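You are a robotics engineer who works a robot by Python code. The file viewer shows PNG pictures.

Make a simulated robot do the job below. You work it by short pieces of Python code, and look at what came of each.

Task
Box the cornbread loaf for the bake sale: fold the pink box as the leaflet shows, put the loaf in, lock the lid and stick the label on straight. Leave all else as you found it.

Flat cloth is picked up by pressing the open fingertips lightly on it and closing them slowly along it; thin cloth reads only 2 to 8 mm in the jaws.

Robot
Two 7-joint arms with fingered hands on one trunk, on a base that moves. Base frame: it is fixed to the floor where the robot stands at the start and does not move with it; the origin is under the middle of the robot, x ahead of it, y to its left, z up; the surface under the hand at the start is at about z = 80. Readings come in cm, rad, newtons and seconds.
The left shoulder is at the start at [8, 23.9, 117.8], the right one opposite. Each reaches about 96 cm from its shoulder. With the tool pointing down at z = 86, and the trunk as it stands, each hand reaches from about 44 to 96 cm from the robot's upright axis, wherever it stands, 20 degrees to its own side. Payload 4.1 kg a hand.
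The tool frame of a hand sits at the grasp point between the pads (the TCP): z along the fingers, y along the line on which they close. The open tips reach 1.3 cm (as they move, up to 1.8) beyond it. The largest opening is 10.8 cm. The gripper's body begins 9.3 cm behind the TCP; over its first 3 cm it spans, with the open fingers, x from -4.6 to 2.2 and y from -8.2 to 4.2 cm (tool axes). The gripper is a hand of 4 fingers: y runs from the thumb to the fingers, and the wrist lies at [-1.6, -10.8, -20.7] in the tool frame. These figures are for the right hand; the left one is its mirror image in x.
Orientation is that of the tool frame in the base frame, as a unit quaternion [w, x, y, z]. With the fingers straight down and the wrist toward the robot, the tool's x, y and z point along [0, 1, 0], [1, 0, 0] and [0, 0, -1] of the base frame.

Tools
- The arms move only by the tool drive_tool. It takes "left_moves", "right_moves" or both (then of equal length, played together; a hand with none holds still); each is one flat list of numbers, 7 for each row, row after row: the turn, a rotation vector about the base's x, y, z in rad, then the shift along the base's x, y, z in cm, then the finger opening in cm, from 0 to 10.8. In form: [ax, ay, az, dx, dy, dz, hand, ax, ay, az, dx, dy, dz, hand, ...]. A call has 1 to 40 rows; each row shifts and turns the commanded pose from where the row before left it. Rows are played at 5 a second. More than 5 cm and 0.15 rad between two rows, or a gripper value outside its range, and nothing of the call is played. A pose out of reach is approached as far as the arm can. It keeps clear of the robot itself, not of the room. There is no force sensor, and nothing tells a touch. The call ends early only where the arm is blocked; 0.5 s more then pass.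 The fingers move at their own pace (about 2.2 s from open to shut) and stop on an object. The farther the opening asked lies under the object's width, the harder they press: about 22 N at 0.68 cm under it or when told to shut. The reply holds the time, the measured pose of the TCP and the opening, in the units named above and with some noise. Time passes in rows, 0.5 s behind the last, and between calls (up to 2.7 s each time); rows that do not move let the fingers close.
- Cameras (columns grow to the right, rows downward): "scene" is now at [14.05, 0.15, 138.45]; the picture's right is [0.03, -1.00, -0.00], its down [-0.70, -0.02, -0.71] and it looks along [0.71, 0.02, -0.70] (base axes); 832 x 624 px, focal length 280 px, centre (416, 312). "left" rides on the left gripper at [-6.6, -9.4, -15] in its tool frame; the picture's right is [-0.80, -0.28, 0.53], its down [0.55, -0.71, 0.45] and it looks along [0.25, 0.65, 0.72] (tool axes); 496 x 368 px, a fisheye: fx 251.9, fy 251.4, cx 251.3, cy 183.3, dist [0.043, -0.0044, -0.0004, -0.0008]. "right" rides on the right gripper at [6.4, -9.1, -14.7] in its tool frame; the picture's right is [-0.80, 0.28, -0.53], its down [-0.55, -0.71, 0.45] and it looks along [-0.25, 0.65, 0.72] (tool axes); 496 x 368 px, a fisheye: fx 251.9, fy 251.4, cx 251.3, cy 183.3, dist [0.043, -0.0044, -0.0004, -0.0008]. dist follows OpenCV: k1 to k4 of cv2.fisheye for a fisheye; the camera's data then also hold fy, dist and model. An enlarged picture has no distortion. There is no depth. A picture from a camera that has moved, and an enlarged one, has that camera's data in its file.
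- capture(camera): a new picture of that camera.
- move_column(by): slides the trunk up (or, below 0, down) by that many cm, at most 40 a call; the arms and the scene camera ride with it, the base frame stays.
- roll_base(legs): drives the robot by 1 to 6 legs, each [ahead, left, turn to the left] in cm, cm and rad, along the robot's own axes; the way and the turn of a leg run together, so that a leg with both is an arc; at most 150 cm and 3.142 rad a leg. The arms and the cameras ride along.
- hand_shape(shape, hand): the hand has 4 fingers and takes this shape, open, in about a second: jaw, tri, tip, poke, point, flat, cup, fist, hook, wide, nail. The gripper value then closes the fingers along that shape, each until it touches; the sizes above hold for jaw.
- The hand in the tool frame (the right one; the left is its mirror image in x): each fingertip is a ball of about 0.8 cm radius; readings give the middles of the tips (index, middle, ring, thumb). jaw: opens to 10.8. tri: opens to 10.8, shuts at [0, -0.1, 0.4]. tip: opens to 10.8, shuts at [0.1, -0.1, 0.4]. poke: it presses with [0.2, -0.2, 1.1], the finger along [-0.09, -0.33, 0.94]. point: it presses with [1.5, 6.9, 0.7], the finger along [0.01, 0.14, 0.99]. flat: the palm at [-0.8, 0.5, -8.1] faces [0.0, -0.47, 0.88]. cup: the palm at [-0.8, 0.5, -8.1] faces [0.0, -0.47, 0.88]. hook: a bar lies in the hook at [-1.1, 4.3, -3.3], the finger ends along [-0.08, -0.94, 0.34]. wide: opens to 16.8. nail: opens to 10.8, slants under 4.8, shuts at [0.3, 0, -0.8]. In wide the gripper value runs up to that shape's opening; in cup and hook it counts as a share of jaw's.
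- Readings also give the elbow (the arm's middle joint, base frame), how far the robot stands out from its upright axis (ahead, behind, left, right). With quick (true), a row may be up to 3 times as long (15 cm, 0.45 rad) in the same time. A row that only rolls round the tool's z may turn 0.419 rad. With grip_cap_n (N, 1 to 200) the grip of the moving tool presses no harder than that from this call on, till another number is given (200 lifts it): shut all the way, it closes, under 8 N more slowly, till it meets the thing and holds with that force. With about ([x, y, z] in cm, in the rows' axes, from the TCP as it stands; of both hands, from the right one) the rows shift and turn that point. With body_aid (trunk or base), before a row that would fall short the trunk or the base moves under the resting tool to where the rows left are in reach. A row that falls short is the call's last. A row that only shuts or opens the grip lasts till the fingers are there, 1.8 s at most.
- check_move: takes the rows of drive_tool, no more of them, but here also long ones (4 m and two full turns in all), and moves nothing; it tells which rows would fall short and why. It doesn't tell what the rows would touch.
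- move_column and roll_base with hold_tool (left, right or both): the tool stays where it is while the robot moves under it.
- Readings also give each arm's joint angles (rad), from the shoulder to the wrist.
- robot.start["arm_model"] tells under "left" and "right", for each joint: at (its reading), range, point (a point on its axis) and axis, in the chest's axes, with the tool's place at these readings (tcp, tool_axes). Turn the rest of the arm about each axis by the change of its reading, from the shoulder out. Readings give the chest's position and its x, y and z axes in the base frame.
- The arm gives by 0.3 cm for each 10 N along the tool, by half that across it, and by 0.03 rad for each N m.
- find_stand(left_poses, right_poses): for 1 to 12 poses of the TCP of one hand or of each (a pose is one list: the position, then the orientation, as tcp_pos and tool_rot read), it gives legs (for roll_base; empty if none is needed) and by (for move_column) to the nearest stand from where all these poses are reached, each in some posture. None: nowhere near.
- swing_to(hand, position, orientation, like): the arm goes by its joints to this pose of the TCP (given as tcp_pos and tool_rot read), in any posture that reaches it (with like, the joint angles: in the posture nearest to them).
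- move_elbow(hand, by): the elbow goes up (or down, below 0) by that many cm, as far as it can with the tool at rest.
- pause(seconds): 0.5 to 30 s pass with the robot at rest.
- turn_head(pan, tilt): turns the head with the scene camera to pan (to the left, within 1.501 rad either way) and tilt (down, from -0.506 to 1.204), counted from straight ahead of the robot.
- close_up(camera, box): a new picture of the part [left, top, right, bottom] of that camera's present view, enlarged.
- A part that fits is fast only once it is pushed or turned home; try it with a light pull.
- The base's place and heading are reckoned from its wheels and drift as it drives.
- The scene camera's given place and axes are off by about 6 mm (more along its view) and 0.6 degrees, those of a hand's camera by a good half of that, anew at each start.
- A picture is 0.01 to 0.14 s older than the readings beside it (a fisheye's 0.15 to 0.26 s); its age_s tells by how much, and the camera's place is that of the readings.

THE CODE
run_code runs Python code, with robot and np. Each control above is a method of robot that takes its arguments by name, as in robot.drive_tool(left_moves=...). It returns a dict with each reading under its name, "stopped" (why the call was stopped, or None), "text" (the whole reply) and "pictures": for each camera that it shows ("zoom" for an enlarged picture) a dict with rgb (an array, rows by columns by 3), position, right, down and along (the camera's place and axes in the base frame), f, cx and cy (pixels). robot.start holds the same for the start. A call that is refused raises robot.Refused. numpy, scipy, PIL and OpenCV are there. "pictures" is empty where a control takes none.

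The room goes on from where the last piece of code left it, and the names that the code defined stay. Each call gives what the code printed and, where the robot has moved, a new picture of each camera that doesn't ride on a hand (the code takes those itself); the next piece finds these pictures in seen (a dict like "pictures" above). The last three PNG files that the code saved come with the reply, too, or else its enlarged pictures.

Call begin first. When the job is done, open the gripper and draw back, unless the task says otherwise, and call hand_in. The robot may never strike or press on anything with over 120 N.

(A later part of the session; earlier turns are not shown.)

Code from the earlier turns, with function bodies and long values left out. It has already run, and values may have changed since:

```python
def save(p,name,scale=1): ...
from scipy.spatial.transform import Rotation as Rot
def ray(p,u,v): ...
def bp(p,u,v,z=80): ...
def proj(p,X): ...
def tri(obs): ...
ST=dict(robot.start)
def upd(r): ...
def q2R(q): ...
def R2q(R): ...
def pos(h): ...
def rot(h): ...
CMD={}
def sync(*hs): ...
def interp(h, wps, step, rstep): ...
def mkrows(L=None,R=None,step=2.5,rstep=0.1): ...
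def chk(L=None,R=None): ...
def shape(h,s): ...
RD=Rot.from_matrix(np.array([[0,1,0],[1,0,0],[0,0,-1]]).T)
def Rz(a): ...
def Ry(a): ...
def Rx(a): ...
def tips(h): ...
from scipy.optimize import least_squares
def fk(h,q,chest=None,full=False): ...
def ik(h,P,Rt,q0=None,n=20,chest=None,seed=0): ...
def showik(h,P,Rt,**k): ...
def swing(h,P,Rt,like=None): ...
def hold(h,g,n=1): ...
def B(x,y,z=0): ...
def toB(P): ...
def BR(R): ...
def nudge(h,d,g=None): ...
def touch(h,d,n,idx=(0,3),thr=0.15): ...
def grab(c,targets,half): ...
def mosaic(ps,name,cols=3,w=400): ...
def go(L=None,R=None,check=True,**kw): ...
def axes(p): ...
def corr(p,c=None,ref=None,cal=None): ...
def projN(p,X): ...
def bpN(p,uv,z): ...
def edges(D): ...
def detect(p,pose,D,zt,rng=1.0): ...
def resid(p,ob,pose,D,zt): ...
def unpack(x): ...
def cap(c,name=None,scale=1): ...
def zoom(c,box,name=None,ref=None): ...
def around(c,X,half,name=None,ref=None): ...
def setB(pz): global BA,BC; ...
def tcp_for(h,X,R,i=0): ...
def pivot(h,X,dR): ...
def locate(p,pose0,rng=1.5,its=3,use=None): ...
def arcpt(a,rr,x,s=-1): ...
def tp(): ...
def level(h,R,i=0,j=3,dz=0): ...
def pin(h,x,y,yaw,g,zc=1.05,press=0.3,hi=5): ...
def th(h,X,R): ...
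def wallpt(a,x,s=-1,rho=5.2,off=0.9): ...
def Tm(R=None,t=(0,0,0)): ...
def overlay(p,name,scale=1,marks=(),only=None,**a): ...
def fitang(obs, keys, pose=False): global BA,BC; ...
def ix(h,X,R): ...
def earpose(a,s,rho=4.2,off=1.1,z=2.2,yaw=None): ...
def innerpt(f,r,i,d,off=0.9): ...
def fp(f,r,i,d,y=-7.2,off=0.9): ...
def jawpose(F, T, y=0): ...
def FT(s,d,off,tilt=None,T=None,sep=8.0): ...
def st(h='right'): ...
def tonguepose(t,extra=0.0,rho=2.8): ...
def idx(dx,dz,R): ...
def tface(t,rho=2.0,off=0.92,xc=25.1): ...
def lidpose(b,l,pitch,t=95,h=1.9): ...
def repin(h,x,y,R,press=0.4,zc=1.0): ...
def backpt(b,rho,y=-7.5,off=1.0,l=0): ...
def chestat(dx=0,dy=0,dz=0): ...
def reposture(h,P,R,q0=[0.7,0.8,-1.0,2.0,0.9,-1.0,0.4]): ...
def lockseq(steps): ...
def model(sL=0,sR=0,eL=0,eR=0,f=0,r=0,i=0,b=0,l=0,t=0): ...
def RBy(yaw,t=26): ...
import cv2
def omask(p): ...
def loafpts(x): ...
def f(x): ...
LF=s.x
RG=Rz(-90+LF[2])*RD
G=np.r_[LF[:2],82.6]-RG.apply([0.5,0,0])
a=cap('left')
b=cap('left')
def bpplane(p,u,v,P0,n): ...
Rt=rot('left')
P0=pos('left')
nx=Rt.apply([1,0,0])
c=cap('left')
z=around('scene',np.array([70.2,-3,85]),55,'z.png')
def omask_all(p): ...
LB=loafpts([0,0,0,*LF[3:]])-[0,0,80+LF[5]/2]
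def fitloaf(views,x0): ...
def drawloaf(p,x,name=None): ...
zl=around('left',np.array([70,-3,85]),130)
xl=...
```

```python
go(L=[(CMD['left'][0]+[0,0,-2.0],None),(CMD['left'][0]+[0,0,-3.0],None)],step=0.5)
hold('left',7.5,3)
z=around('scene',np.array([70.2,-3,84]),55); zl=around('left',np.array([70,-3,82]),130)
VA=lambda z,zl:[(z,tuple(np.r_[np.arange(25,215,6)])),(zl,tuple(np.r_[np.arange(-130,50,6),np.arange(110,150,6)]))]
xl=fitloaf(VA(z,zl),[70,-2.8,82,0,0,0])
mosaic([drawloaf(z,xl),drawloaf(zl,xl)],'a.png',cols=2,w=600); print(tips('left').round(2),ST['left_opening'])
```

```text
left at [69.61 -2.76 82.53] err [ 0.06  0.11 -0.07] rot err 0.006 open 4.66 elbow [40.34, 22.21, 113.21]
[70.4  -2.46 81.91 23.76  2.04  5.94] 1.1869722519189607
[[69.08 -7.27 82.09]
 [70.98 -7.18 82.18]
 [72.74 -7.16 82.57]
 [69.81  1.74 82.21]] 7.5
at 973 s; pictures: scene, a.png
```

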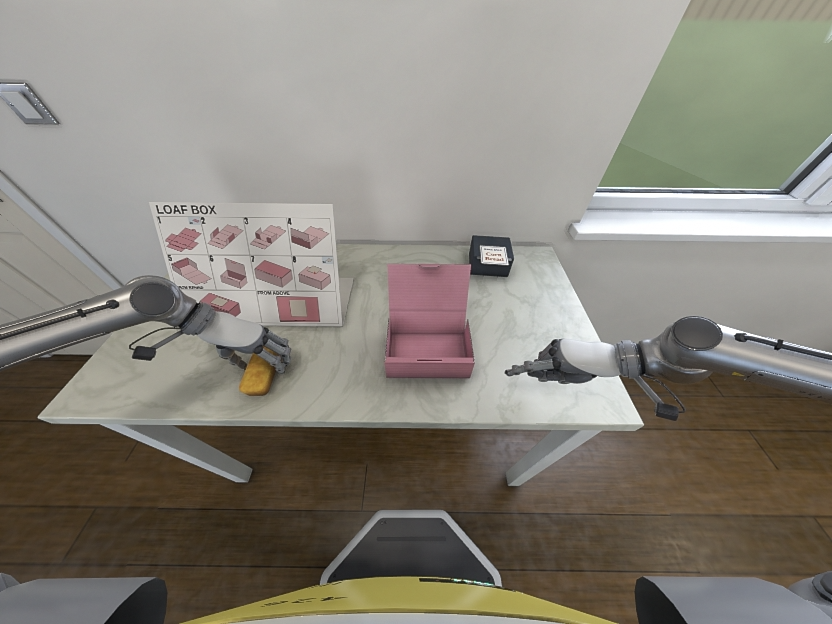

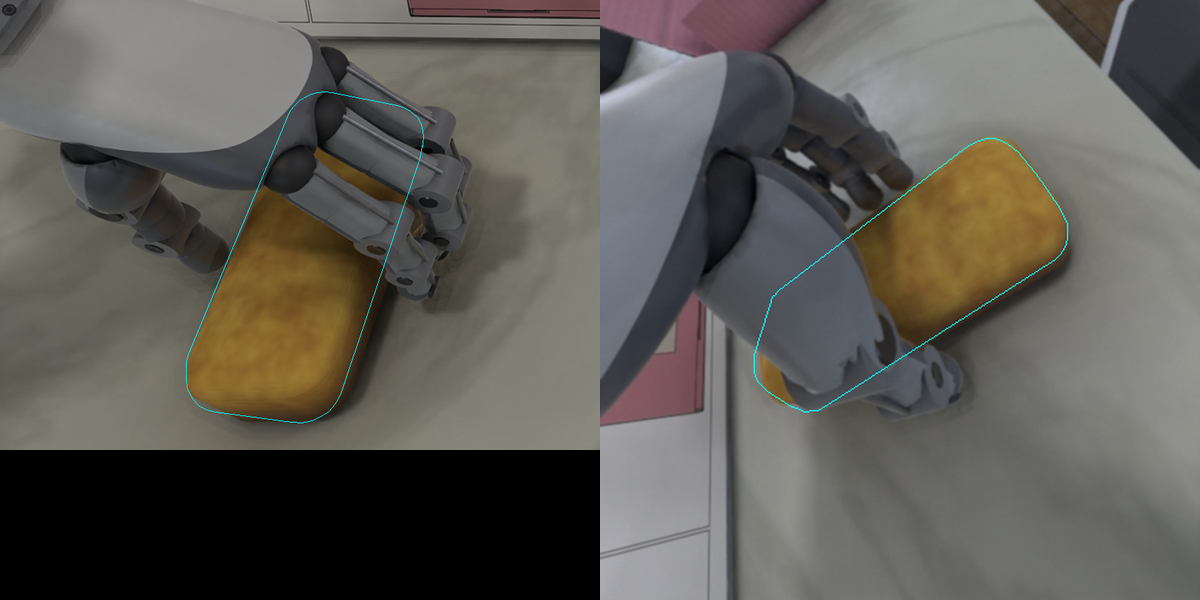

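```python
RG=Rz(-90+4.5)*RD
go(L=[(np.array([70.45,-2.7,82.9]),RG,7.0)],step=1)
r=upd(robot.drive_tool(left_moves=[0,0,0,0,0,0,0]*5,grip_cap_n=11)); CMD['left'][2]=0
print(ST['left_opening'],tips('left').round(2))
go(L=[(CMD['left'][0]+[0,0,3],None)],step=1)
ims=[]
for k in range(2):
    upd(robot.pause(seconds=1.5 if k==0 else 4))
    z=around('scene',np.array([70.2,-3,85]),55); zl=around('left',np.array([70,-3,85]),130)
    xl=fitloaf(VA(z,zl),[70,-2.8,85,0,0,0]); ims+=[drawloaf(z,xl),drawloaf(zl,xl)]; print(ST['left_opening'])
mosaic(ims,'a.png',cols=2,w=500)
```

```text
left at [70.42 -2.35 82.86] err [-0.03  0.35 -0.04] rot err 0.005 open 7.09 elbow [40.67, 22.09, 113.28]
4.9 [[69.9  -5.56 82.47]
 [71.67 -5.48 82.39]
 [73.44 -5.37 82.73]
 [70.53  1.01 82.52]]
left at [70.44 -2.69 85.82] err [-0.01  0.01 -0.08] rot err 0.005 open 4.8 elbow [40.5, 22.23, 114.83]
[70.35 -2.55 84.72 21.62  2.43  5.61] 1.3432954636828824
4.81
[70.35 -2.59 84.77 20.99  1.93  5.05] 1.326335131587773
4.84
at 983 s; pictures: scene, a.png
```

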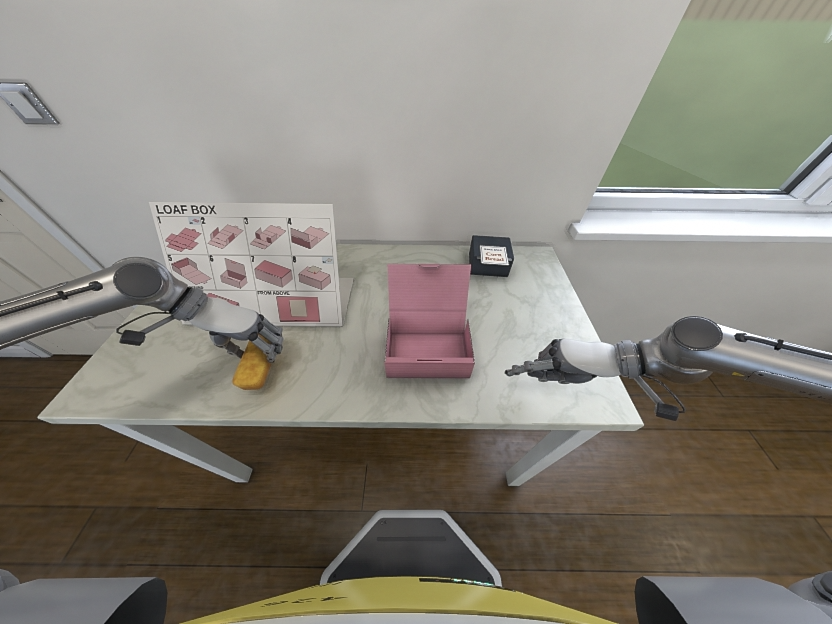

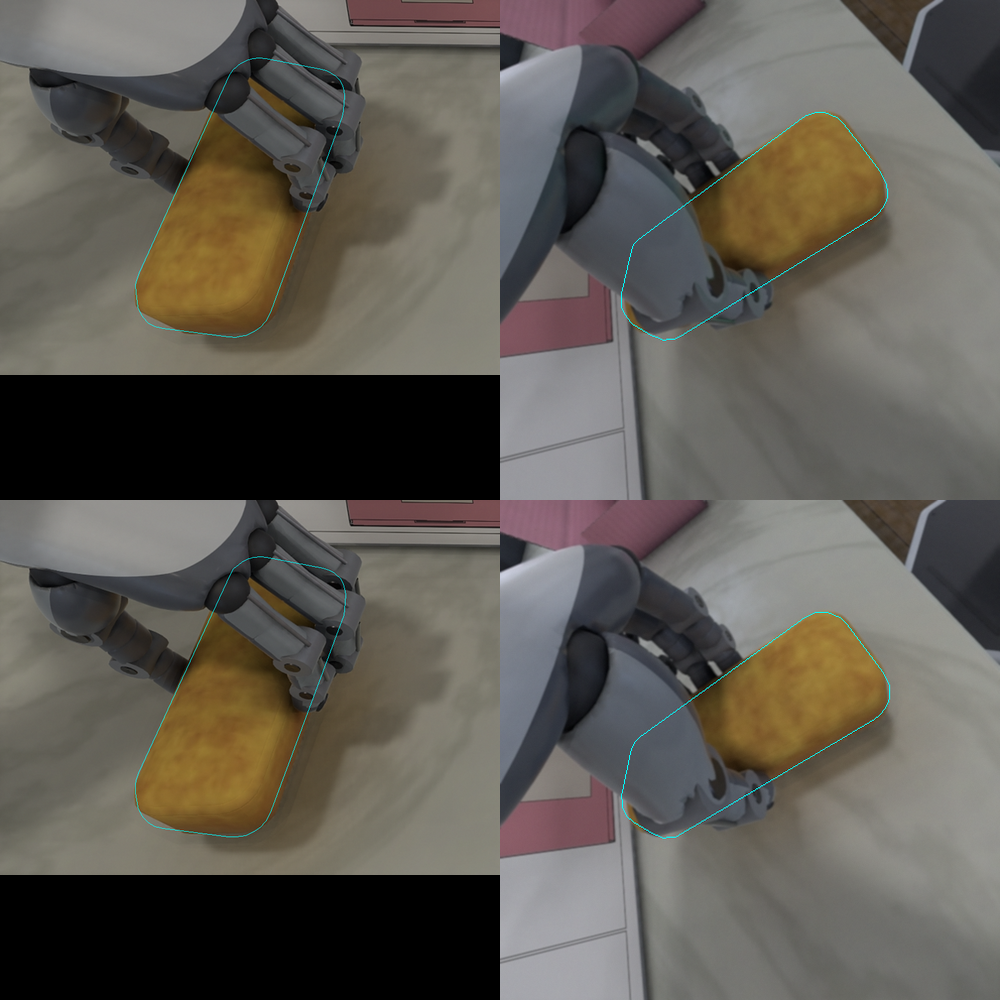

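```python
go(L=[(CMD['left'][0]+[0,0,3],None)],step=1.5)
r=upd(robot.move_column(by=5)); r=upd(robot.roll_base(legs=[[-6,0,0]],hold_tool='both')); print(r['stopped']); 
g=CMD['left'][2]; sync(); CMD['left'][2]=0
print(pos('left'),pos('right'),ST['robot x, y, heading'],ST['left_opening'])
W=[(np.array([69,-22,94.]),Rz(-50)*RD,0),(B(-0.5,0,13.5),BR(RD),0)]
chk(L=W+[(B(1.3,0,3),BR(RD),0)])
go(L=W,step=2.5,rstep=0.1)
print(ST['left_joint angles'],ST['left_opening'])
z=around('scene',B(0,0,8),65,'z.png'); pl=cap('left'); pr=cap('right'); mosaic([pl,pr],'a.png',cols=2,w=600)
```

```text
left at [70.57 -2.44 88.84] err [ 0.12  0.26 -0.06] rot err 0.005 open 4.86 elbow [40.21, 22.44, 116.54]
None
[70.7  -2.36 93.8 ] [ 68.28 -62.84  90.3 ] [18.51, -39.51, 0.049] 4.86
every row is in reach
left fingertips at the last pose, as now bent (base frame): [[80.6, -40.9, 82.7], [80.5, -39.1, 82.7], [80.5, -37.3, 83.1], [73.9, -40.2, 82.8]]
left at [ 75.72 -40.55  93.7 ] err [-0.07 -0.33  0.2 ] rot err 0.002 open 4.86 elbow [55.36, -9.14, 101.23]
[0.86, 0.295, -1.061, 1.979, 0.29, -1.848, 1.367] 4.86
at 992 s; pictures: scene, z.png, a.png
```

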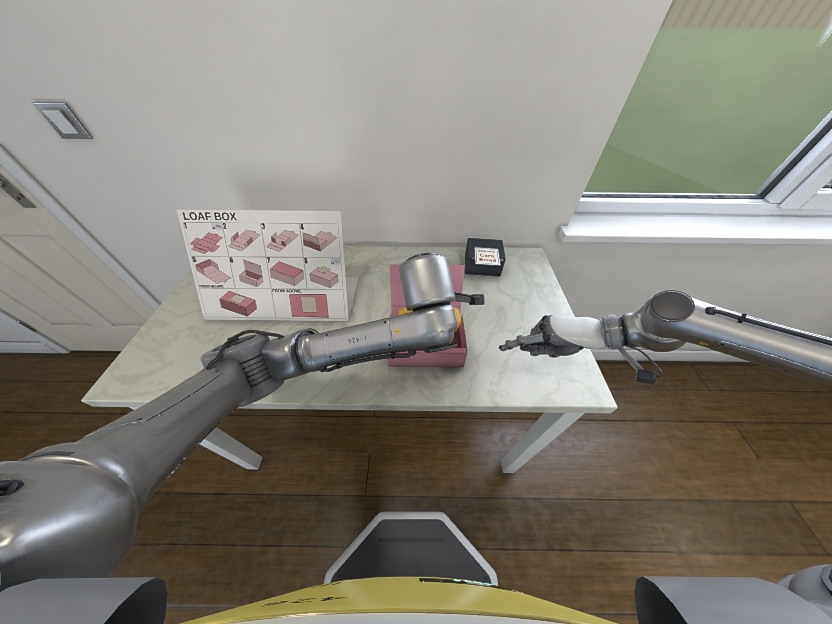

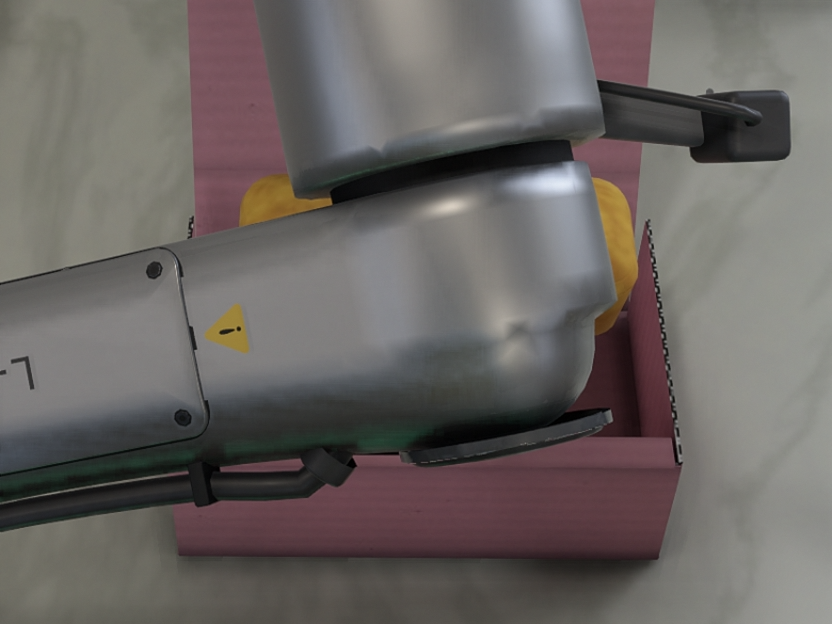

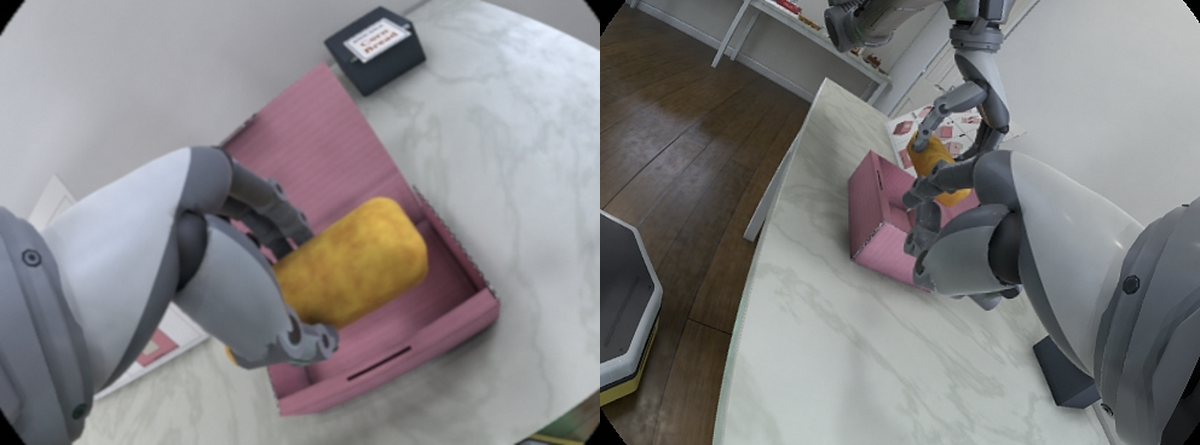

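```python
overlay(pl,'o.png',scale=2)
go(L=[(B(1.9,0.2,11),BR(RD),0),(B(1.9,0.2,4.2),BR(RD),0)],step=1.2)
print(ST['left_joint angles'],ST['left_opening'],ST['left_elbow'],[toB(t) for t in tips('left')])
z=around('scene',B(0,0,5),60,'z.png'); pl=cap('left'); pr=cap('right'); mosaic([pl,pr],'a.png',cols=2,w=600)
```

```text
left at [ 77.91 -40.15  84.28] err [-0.27 -0.25  0.08] rot err 0.001 open 4.88 elbow [53.13, -8.56, 98.9]
[0.785, 0.302, -1.159, 1.778, 0.197, -1.595, 1.377] 4.88 [53.13, -8.56, 98.9] [array([ 4.77, -0.81,  3.89]), array([4.72, 0.9 , 3.86]), array([4.82, 2.7 , 4.35]), array([-1.85,  0.25,  4.01])]
at 994 s; pictures: scene, o.png, z.png, a.png
```

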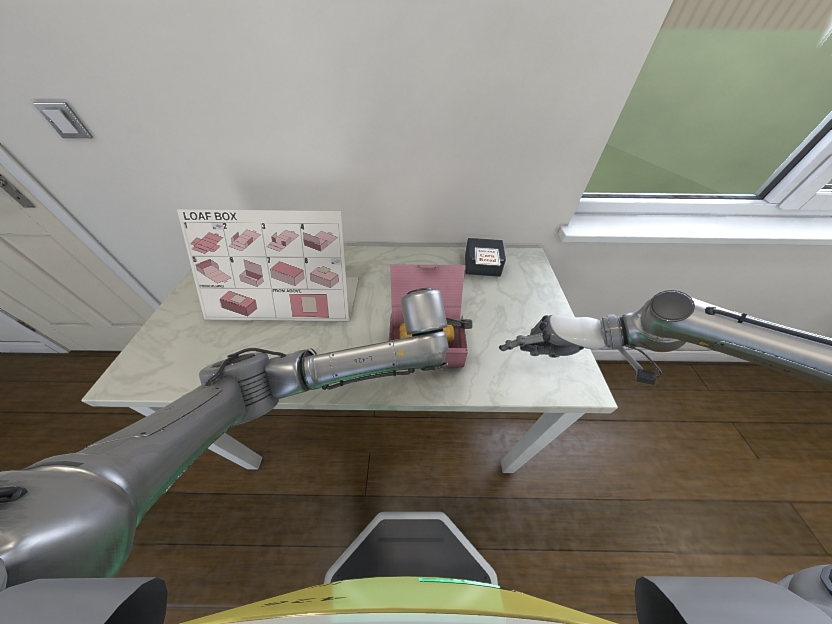

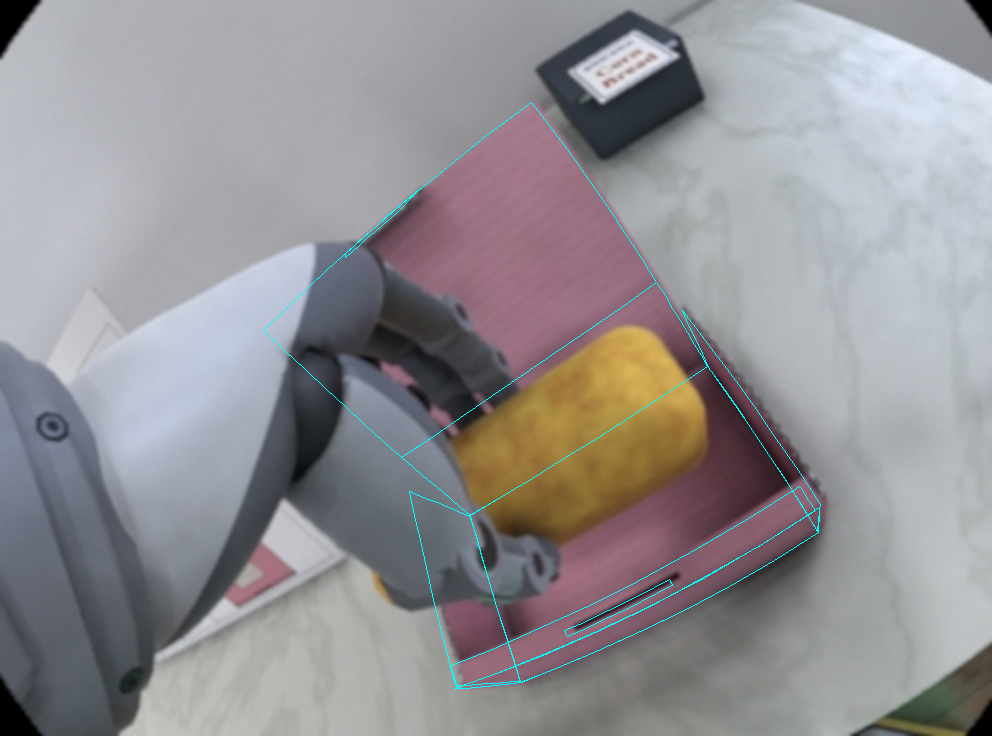

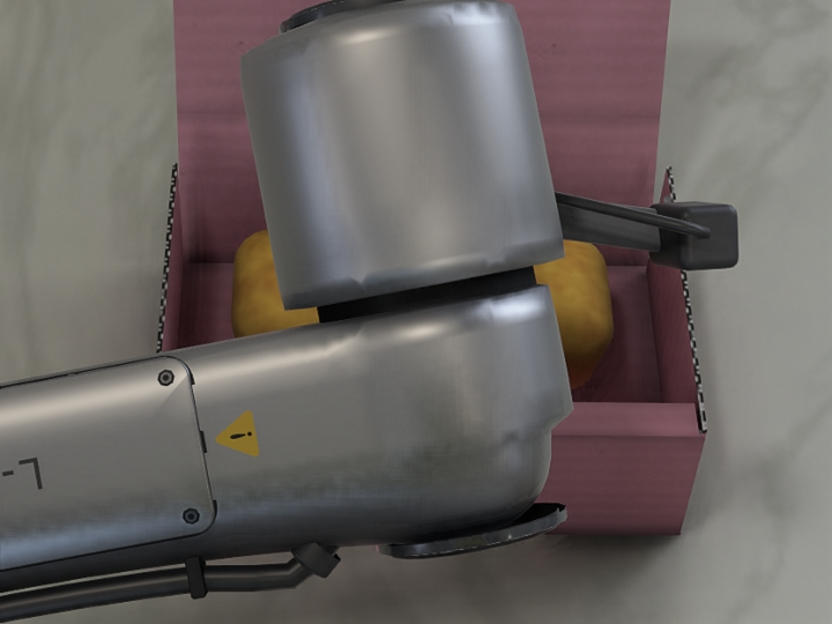

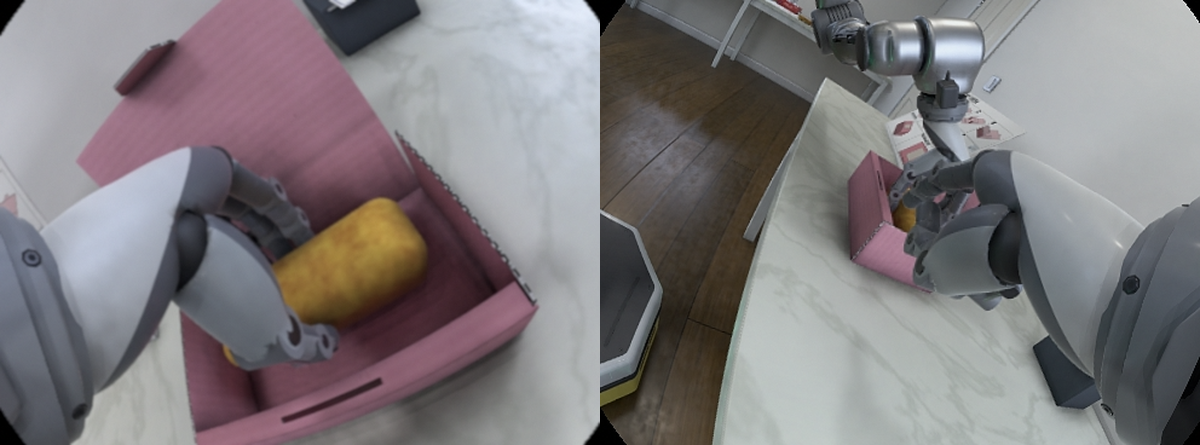

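```python
go(L=[(B(2.0,0.3,2.9),BR(RD),0)],step=0.5)
print([toB(t) for t in tips('left')])
hold('left',6.1,3); print(ST['left_opening'])
a=cap('left')
go(L=[(B(2.0,0.3,7),BR(RD),6.1),(B(1.0,0.3,13),BR(RD),6.1)],step=1.5)
b=cap('left'); mosaic([a,b],'a.png',cols=2,w=600)
go(L=[(B(-4,19,15),BR(Rz(-55)*RD),6.1)])
z1=around('scene',B(2,0,6),60,'z.png'); overlay(z1,'o.png')
```

```text
left at [ 78.29 -39.98  83.01] err [ 0.01 -0.19  0.11] rot err 0.001 open 4.92 elbow [52.83, -8.29, 98.4]
[array([ 5.1 , -0.77,  2.6 ]), array([5.04, 1.02, 2.64]), array([5.28, 2.87, 3.05]), array([-1.47,  0.4 ,  2.74])]
5.99
left at [ 77.26 -40.09  93.32] err [-0.02 -0.25  0.32] rot err 0.001 open 6.0 elbow [55.83, -8.7, 101.86]
left at [ 71.14 -21.78  95.32] err [-0.18 -0.36  0.32] rot err 0.008 open 6.0 elbow [45.13, 15.36, 111.55]
at 1001 s; pictures: scene, a.png, z.png, o.png
```

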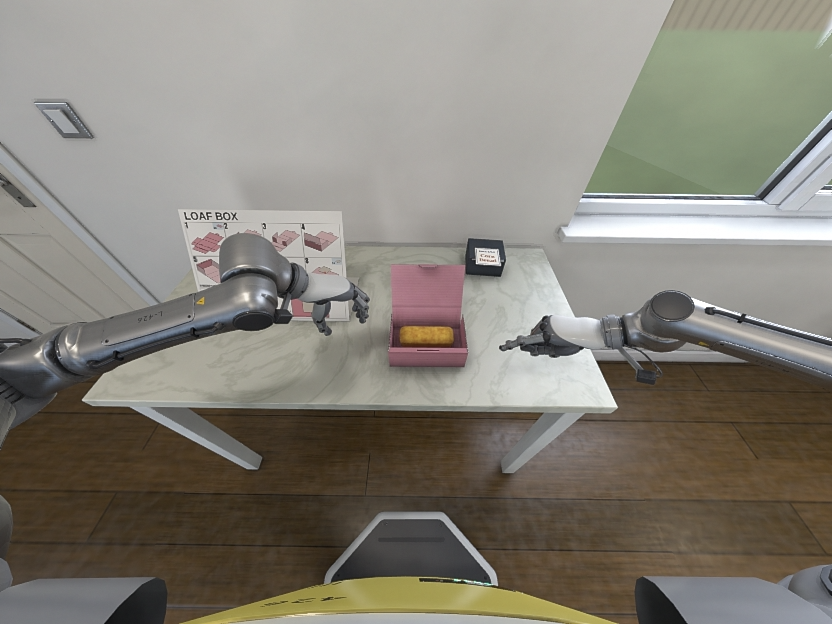

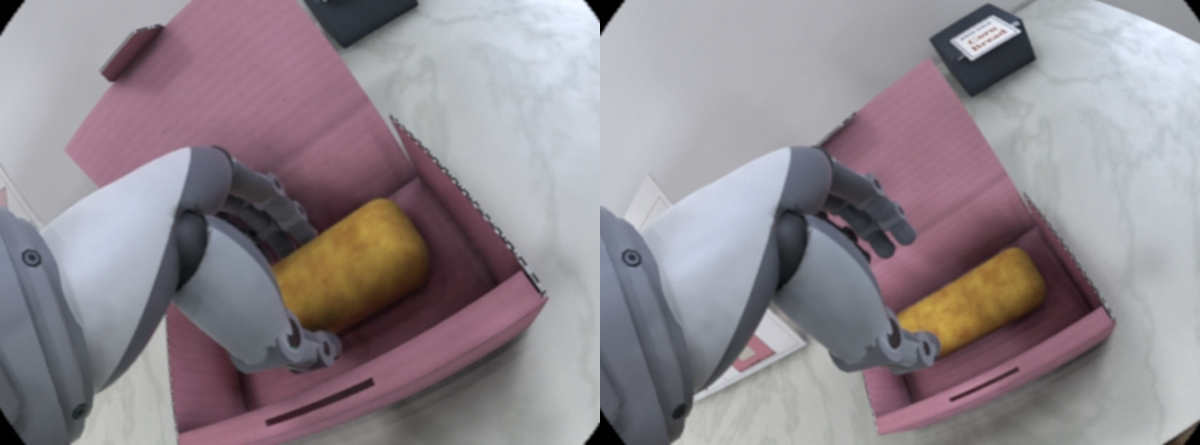

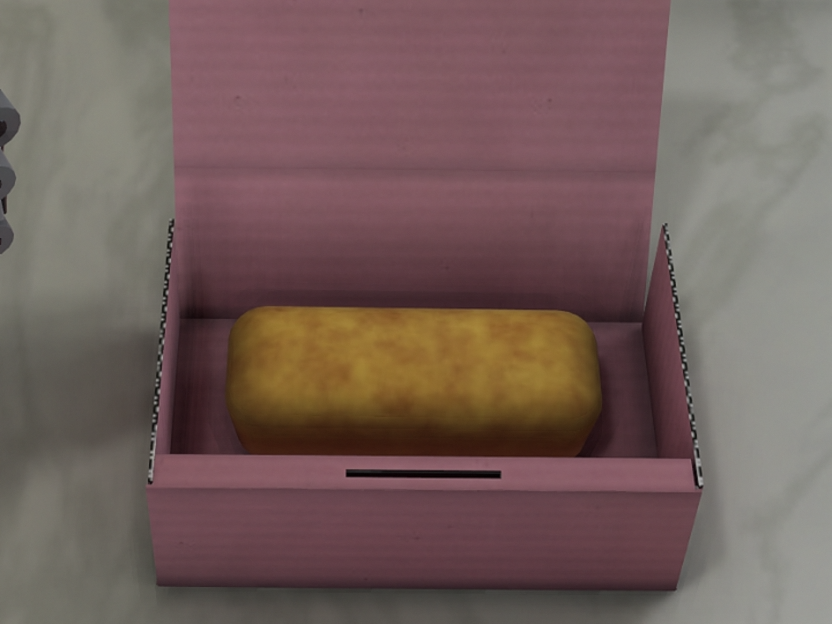

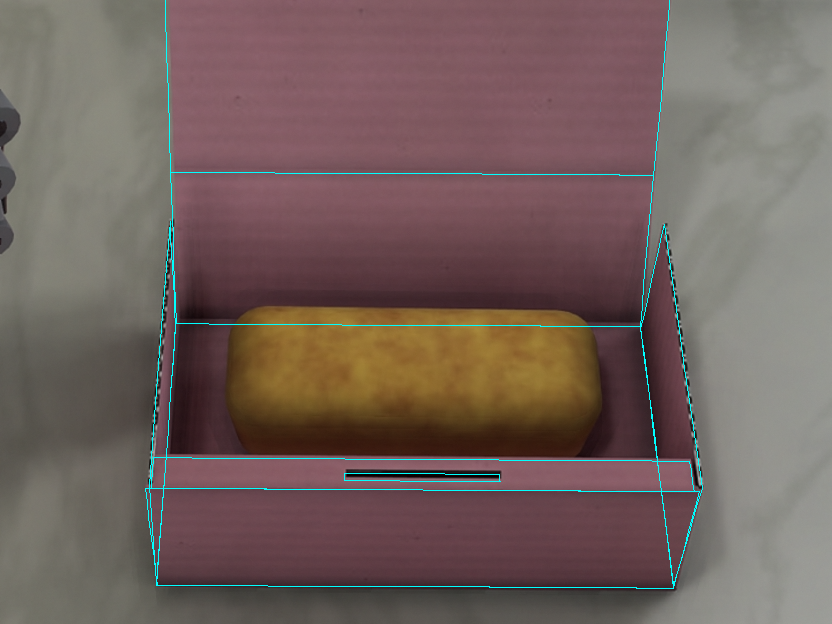

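```python
fitang([(z1,'front',3,157,585),(z1,'front',0,677,590),(z1,'front',2,147,487),(z1,'front',1,703,492),(z1,'sideL',2,172,219),(z1,'sideR',2,665,224),(z1,'floor',3,643,323),(z1,'rslot',3,346,477),(z1,'rslot',0,501,479)],['f','sL','sR'],pose=True)
PTL=np.array([-1.5,6.9,0]); PT=np.array([1.5,6.9,0])
def RLy(yaw,t): return BR(Rz(yaw)*Ry(-t)*RD)
for dx,dz in((3,0),(6,-2)):
    ch=chestat(dx,0,dz); print('---',dx,dz)
    for X,R_ in ((backpt(68,16.2,-3,2.2),RBy(92,14)),(backpt(90,16.2,-2,0.9,78),RBy(85,12))):
        showik('right',X-R_.apply(PT),R_,chest=ch); print()
    R_=RLy(-40,10); showik('left',B(-6.4,0,7.5)-R_.apply(PTL),R_,chest=ch)
print(ST['right_joint angles'],ST['left_joint angles'])
```

```text
{'f': 89.9, 'sL': 91.1, 'sR': 89.9} [ 76.34 -40.27  80.  ] 2.82 res [ 2. -1. -2. -2.  0. -1. -2. -2. -0.  1. -0.  0. -0.  3.  1.  2.  1.  1.]
--- 3 0
   [ 1.14  0.73 -1.32  0.85 -0.67  1.14  1.5 ] margin 0.82 elbow [ 65.41 -77.33 115.57]
   [ 0.97  0.66 -0.69  1.22  1.84 -1.29 -1.11] margin 0.71 elbow [ 63.79 -77.08 110.87]
   [ 0.86  0.42 -0.24  1.22  1.45 -1.59 -1.09] margin 0.41 elbow [ 62.49 -71.26 104.57]
   [ 1.62 -0.07  2.38  1.21  1.99  1.79  0.63] margin 0.19 elbow [ 67.68 -49.04 122.52]

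   [ 0.96  1.08 -1.4   1.69 -0.89  0.58  1.85] margin 0.83 elbow [ 57.13 -89.53 116.78]
   [ 0.42  0.68 -0.44  2.03  1.39 -1.28 -0.63] margin 0.48 elbow [ 48.9  -83.56  98.09]
   [ 0.61  0.94 -0.78  2.04  1.54 -0.92 -0.59] margin 0.47 elbow [ 52.35 -89.07 107.16]
   [ 1.75  0.85 -2.33  1.72 -2.56 -0.44 -2.27] margin 0.24 elbow [ 66.06 -76.21 135.97]

   [ 0.28  0.5  -0.99  2.34  0.09 -1.3   0.59] margin 0.18 elbow [38.97  1.2  91.37]
   [ 0.6   0.73 -1.35  2.34  0.04 -1.17  1.04] margin 0.18 elbow [ 48.08   7.44 100.51]
   [ 0.86  0.8  -1.2   2.25 -2.73  1.1  -2.16] margin 0.13 elbow [ 54.71   7.97 108.58]
   [-0.02  0.01 -0.21  2.23 -2.78  1.46  2.75] margin 0.08 elbow [ 29.25 -15.14  85.92]
--- 6 -2
   [ 1.13  0.83 -1.31  1.06 -0.69  1.06  1.59] margin 0.94 elbow [ 67.04 -80.8  114.98]
   [ 0.93  0.74 -0.69  1.42  1.85 -1.25 -1.  ] margin 0.76 elbow [ 65.22 -80.2  108.98]
   [ 0.81  0.55 -0.36  1.42  1.58 -1.5  -0.96] margin 0.51 elbow [ 64.09 -75.86 103.  ]
   [ 1.77  0.65 -2.38  1.1  -2.69 -0.97 -1.98] margin 0.17 elbow [ 71.53 -68.89 132.86]

   [ 0.75  1.07 -1.06  1.78 -1.2   0.74  2.1 ] margin 0.73 elbow [ 56.81 -90.89 110.66]
   [ 1.    1.15 -1.45  1.81 -0.92  0.52  1.91] margin 0.70 elbow [ 59.31 -90.88 117.11]
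   [ 0.57  0.99 -0.75  2.17  1.5  -0.93 -0.5 ] margin 0.35 elbow [ 53.9  -90.45 105.6 ]
   [ 1.8   0.91 -2.33  1.85 -2.54 -0.37 -2.29] margin 0.24 elbow [ 67.8  -77.78 135.82]

   [ 0.84  0.8  -1.18  2.36 -2.73  1.21 -2.13] margin 0.13 elbow [ 57.46   8.07 106.33]
   [ 0.24  0.48 -1.    2.44  0.05 -1.4   0.57] margin 0.08 elbow [40.42  0.38 88.49]
   [ 0.64  0.76 -1.43  2.44 -0.01 -1.26  1.12] margin 0.07 elbow [52.04  7.91 99.79]
   [ 0.43  0.64 -1.2   2.44  0.03 -1.33  0.85] margin 0.07 elbow [46.32  5.33 93.66]
[0.45, 1.412, -0.777, 2.079, 2.286, -0.567, -1.201] [0.709, 1.035, -0.857, 2.295, 1.012, -1.08, 0.339]
at 1001 s; pictures: none, as the robot has not moved
```

```python
r=upd(robot.roll_base(legs=[[3,0,0]],hold_tool='both')); sync()
shape('left','point')
RLg=RLy(-40,10)
go(L=[ix('left',B(-10,6,11),RLg),ix('left',B(-8.5,0.5,4.6),RLg)])
W=[ix('right',B(0,-16,14),RBy(85,18)),ix('right',backpt(68,16.2,-14,2.6),RBy(92,14)),ix('right',backpt(68,16.2,-2.5,2.4),RBy(92,14))]
go(R=W,step=3)
st('left'); st('right'); print(ST['right_joint angles'],ST['left_joint angles'])
pl=cap('left'); pr=cap('right'); overlay(pl,'o.png',scale=2); overlay(pr,'o2.png',scale=2)
```

```text
left point 0.0 [[-1.52, 6.87, -0.01], [1.11, -0.89, -5.59], [2.68, -1.16, -6.29], [-1.13, 3.6, -2.92]]
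left at [ 63.58 -34.84  83.34] err [ 0.22  0.05 -0.06] rot err 0.002 open 10.38 elbow [54.69, 8.19, 108.65]
right at [ 93.01 -48.22  92.53] err [ 0.13  0.2  -0.07] rot err 0.001 open 10.37 elbow [64.66, -78.41, 114.96]
[array([-8.34,  0.6 ,  4.36]), array([-10.95,   3.22,   6.57])] err [ 0.26 -0.05 -0.24] 10.38
[array([14.63, -2.31, 14.16]), array([15.05, -6.22, 16.21])] err [ 0.14  0.19 -0.07] 10.37
[1.073, 0.737, -0.923, 1.23, 2.035, -1.152, -1.155] [0.902, 0.801, -1.796, 2.293, -0.18, -1.089, 1.508]
at 1010 s; pictures: scene, o.png, o2.png
```

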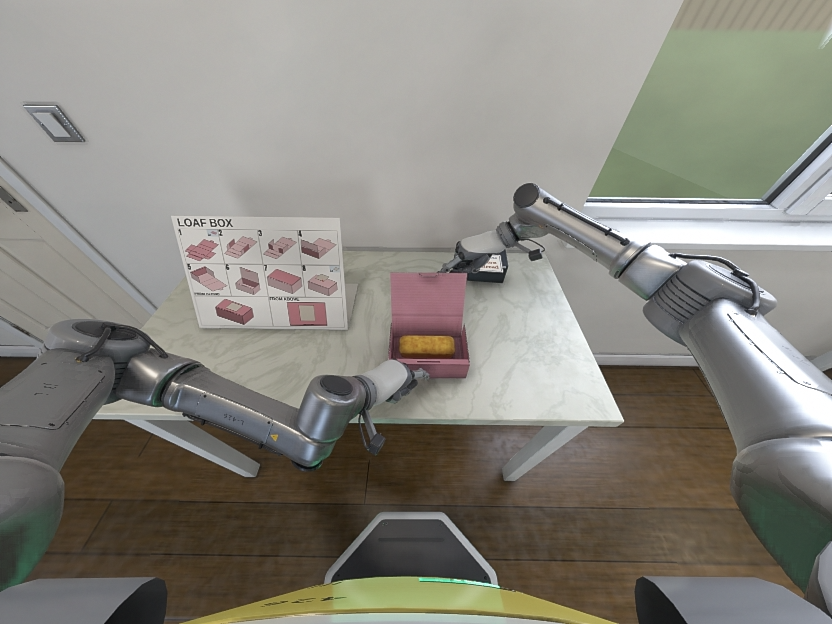

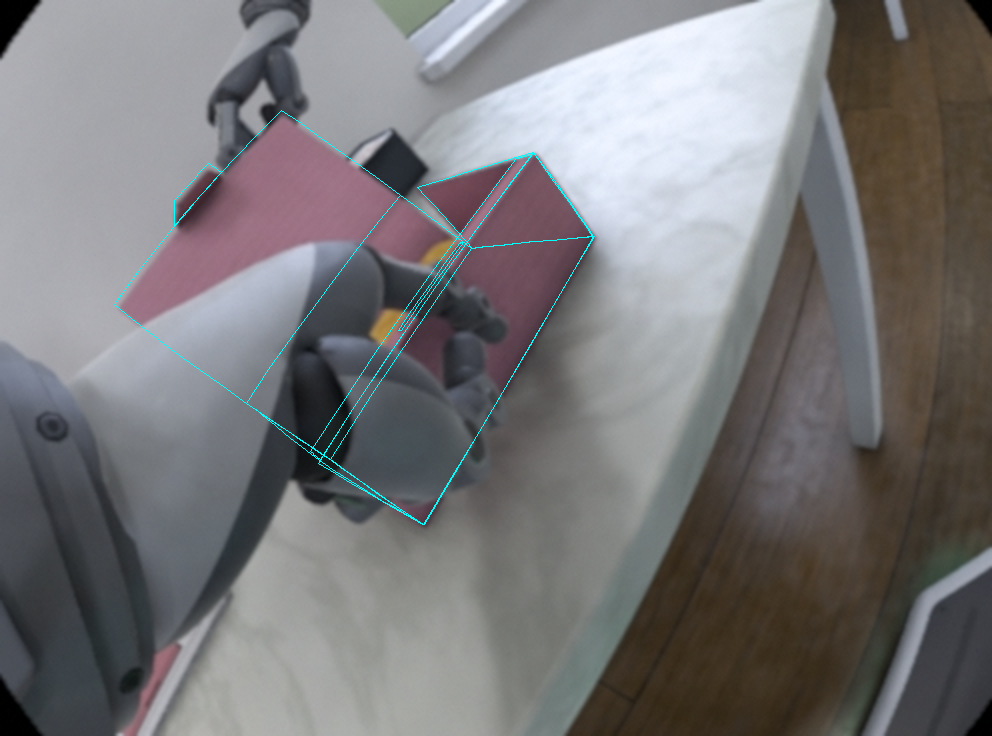

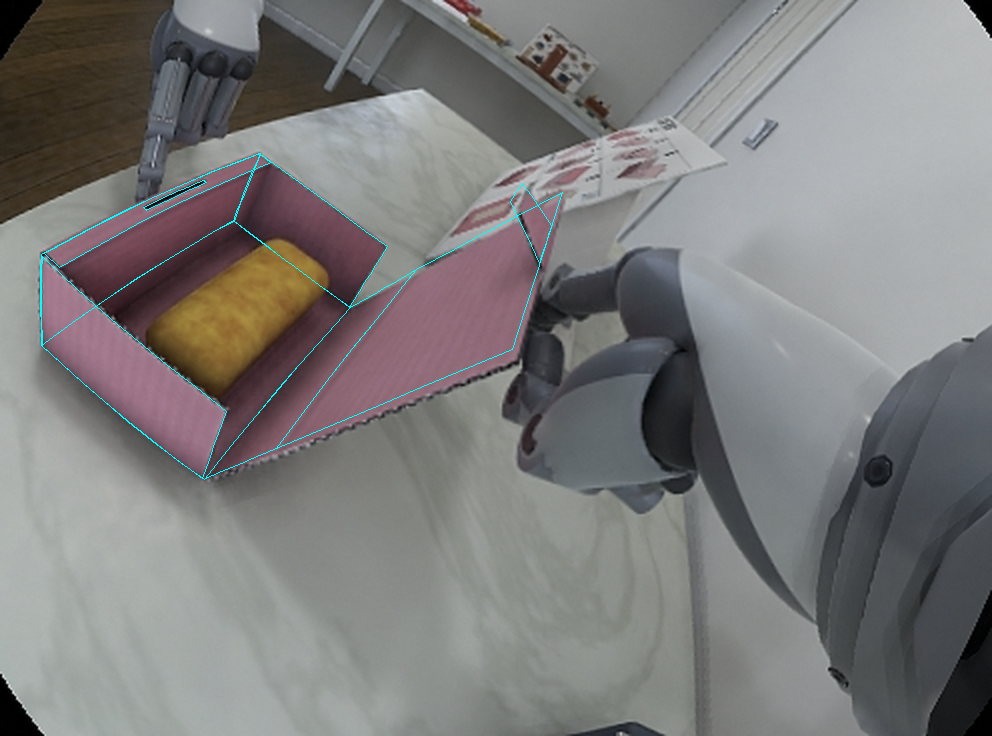

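```python
go(L=[ix('left',B(-7.4,0.5,4.8),RLg)],quiet=True)
Rc=RBy(92,14)
W=[ix('right',backpt(b,16.2,-2.3,0.9,l),Rc) for b,l in((70,0),(80,0),(89,2),(90,12),(90,22),(90,32))]
go(R=W,step=1.0)
st('left'); st('right')
pl=cap('left'); pr=cap('right'); overlay(pl,'o.png',scale=2,b=90,l=32); overlay(pr,'o2.png',scale=2,b=90,l=32)
```

```text
right at [ 80.51 -48.83  93.61] err [ 0.06  0.   -0.14] rot err 0.002 open 10.37 elbow [58.79, -87.6, 116.19]
[array([-7.24,  0.61,  4.69]), array([-9.85,  3.24,  6.9 ])] err [ 0.15  0.1  -0.11] 10.38
[array([ 2.15, -2.24, 15.28]), array([ 2.55, -6.21, 17.29])] err [ 0.06  0.   -0.14] 10.37
at 1014 s; pictures: scene, o.png, o2.png
```

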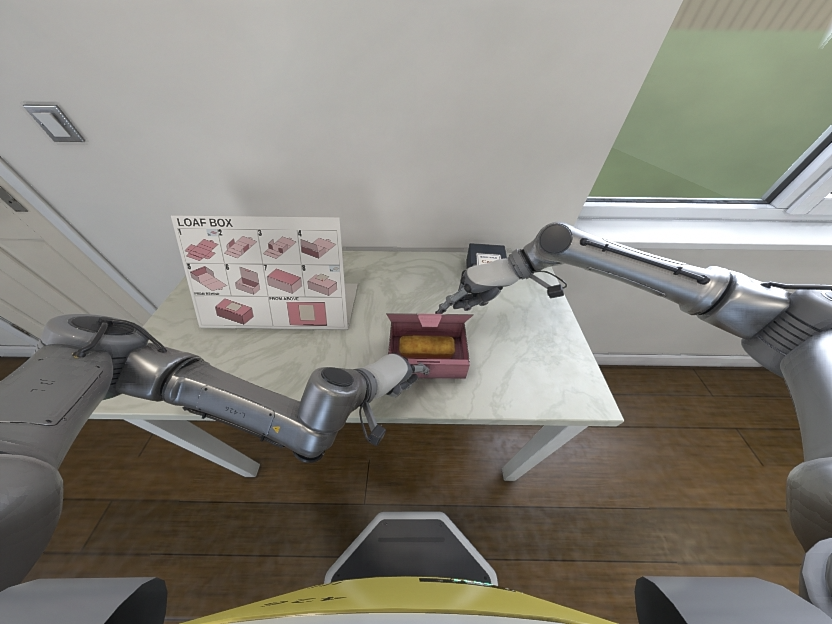

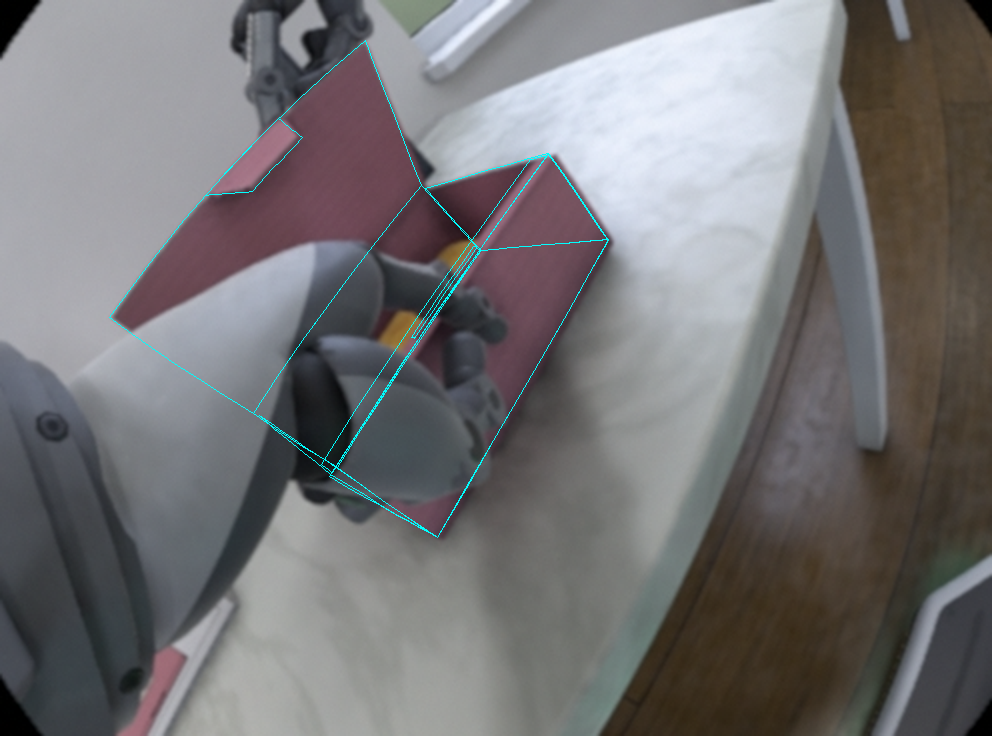

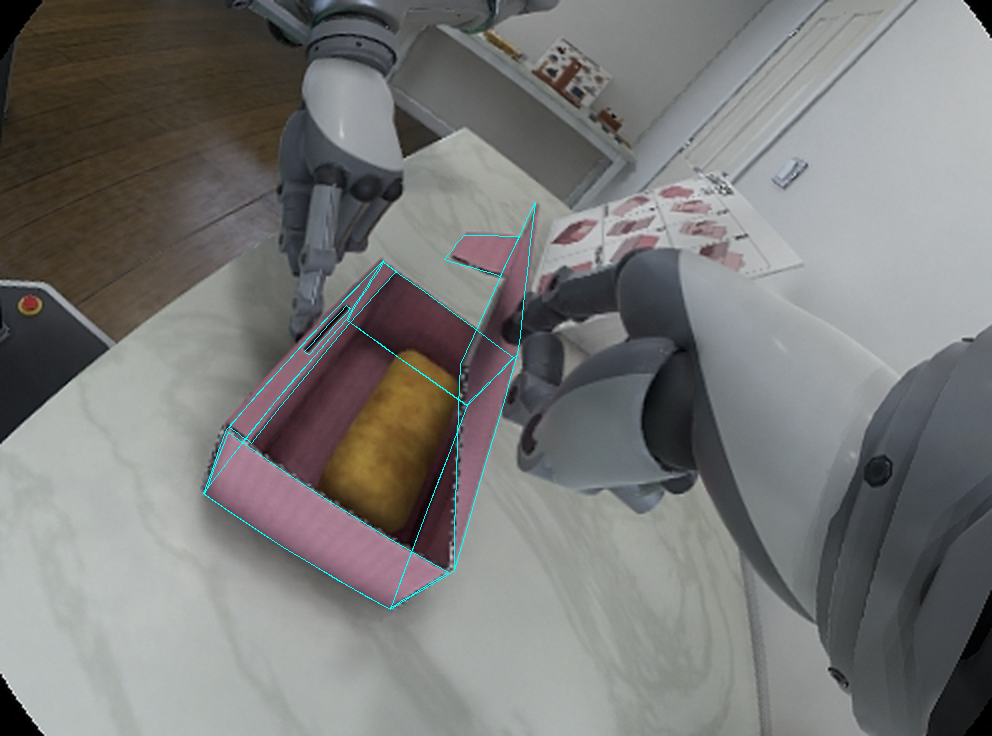

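```python
go(L=[ix('left',B(-8.2,0.5,4.8),RLg)],quiet=True)
W=[ix('right',backpt(b,16.2,-2.3,0.9,l),Rc) for b,l in((90,42),(90,52),(89,63),(88,73))]
go(R=W,step=0.8)
st('left'); st('right')
pr=cap('right'); zr=around('right',B(-4.5,0,8),55,'z.png',ref=pr); overlay(pr,'o2.png',scale=2,b=88,l=73)
zs=around('scene',B(-4.5,0,8),25,'z2.png')
```

```text
right at [ 76.62 -48.91  89.19] err [-0.03  0.08 -0.05] rot err 0.003 open 10.36 elbow [56.54, -89.02, 113.81]
[array([-8.07,  0.63,  4.71]), array([-10.68,   3.26,   6.92])] err [ 0.13  0.12 -0.1 ] 10.38
[array([-1.83, -2.19, 10.81]), array([-1.35, -6.1 , 12.87])] err [-0.02  0.08 -0.05] 10.36
at 1017 s; pictures: scene, z.png, o2.png, z2.png
```

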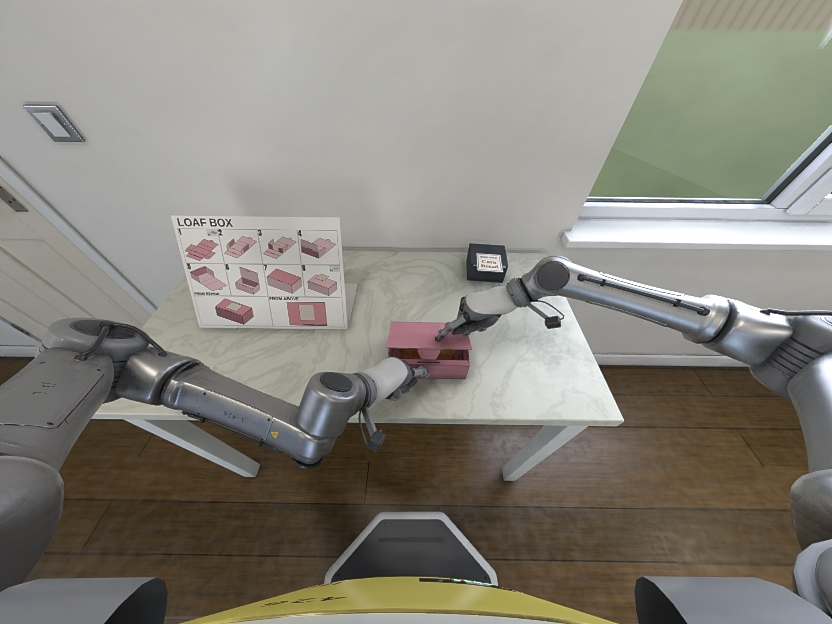

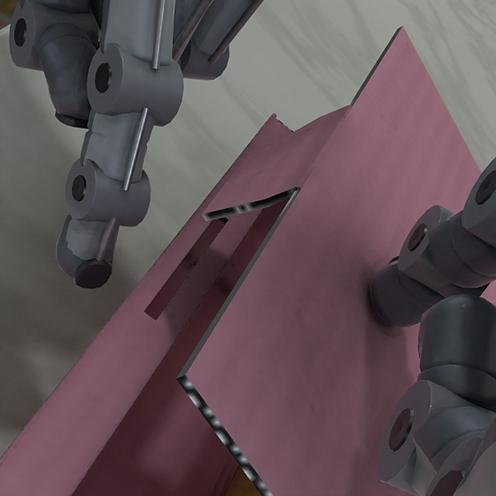

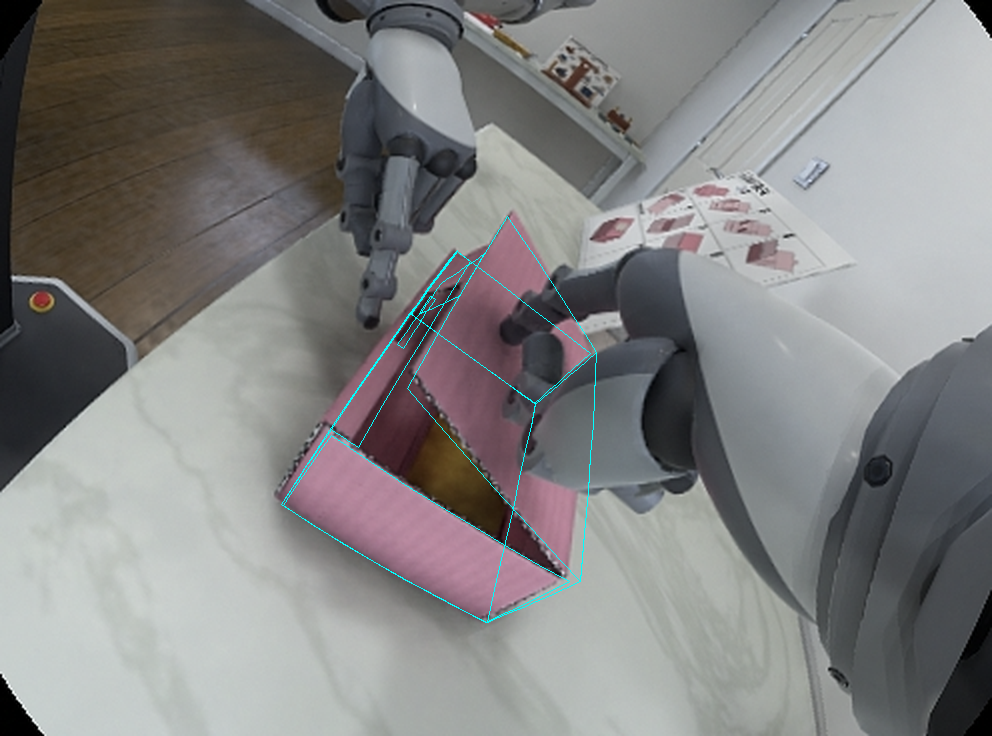

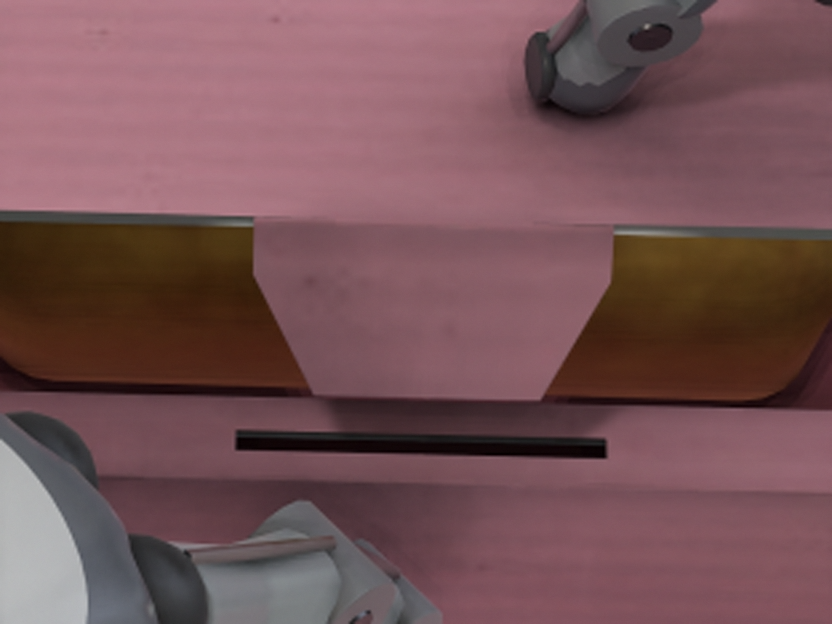

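```python
def T2(a,b): 
    o=tri([(zs,*a),(zr,*b)]); return o
for nm,a,b in(('tipR',(542,399),(203,214)),('rootR',(613,226),(298,187)),('slotFR',(607,458),(146,312)),('slotBR',(607,439),(156,319)),('slotBL',(236,431),(227,220))):
    o=T2(a,b); X=o[0] if isinstance(o,tuple) else o; print(nm,toB(X),o[1] if isinstance(o,tuple) else '')
```

```text
tipR [-6.3  -1.51  9.  ] [0.09, 0.09]
rootR [-5.07 -2.41 11.47] [0.06, 0.06]
slotFR [-5.99 -2.63  6.76] [0.02, 0.02]
slotBR [-5.71 -2.65  6.79] [0.0, 0.0]
slotBL [-5.59  2.73  6.68] [0.03, 0.03]
at 1017 s; pictures: none, as the robot has not moved
```

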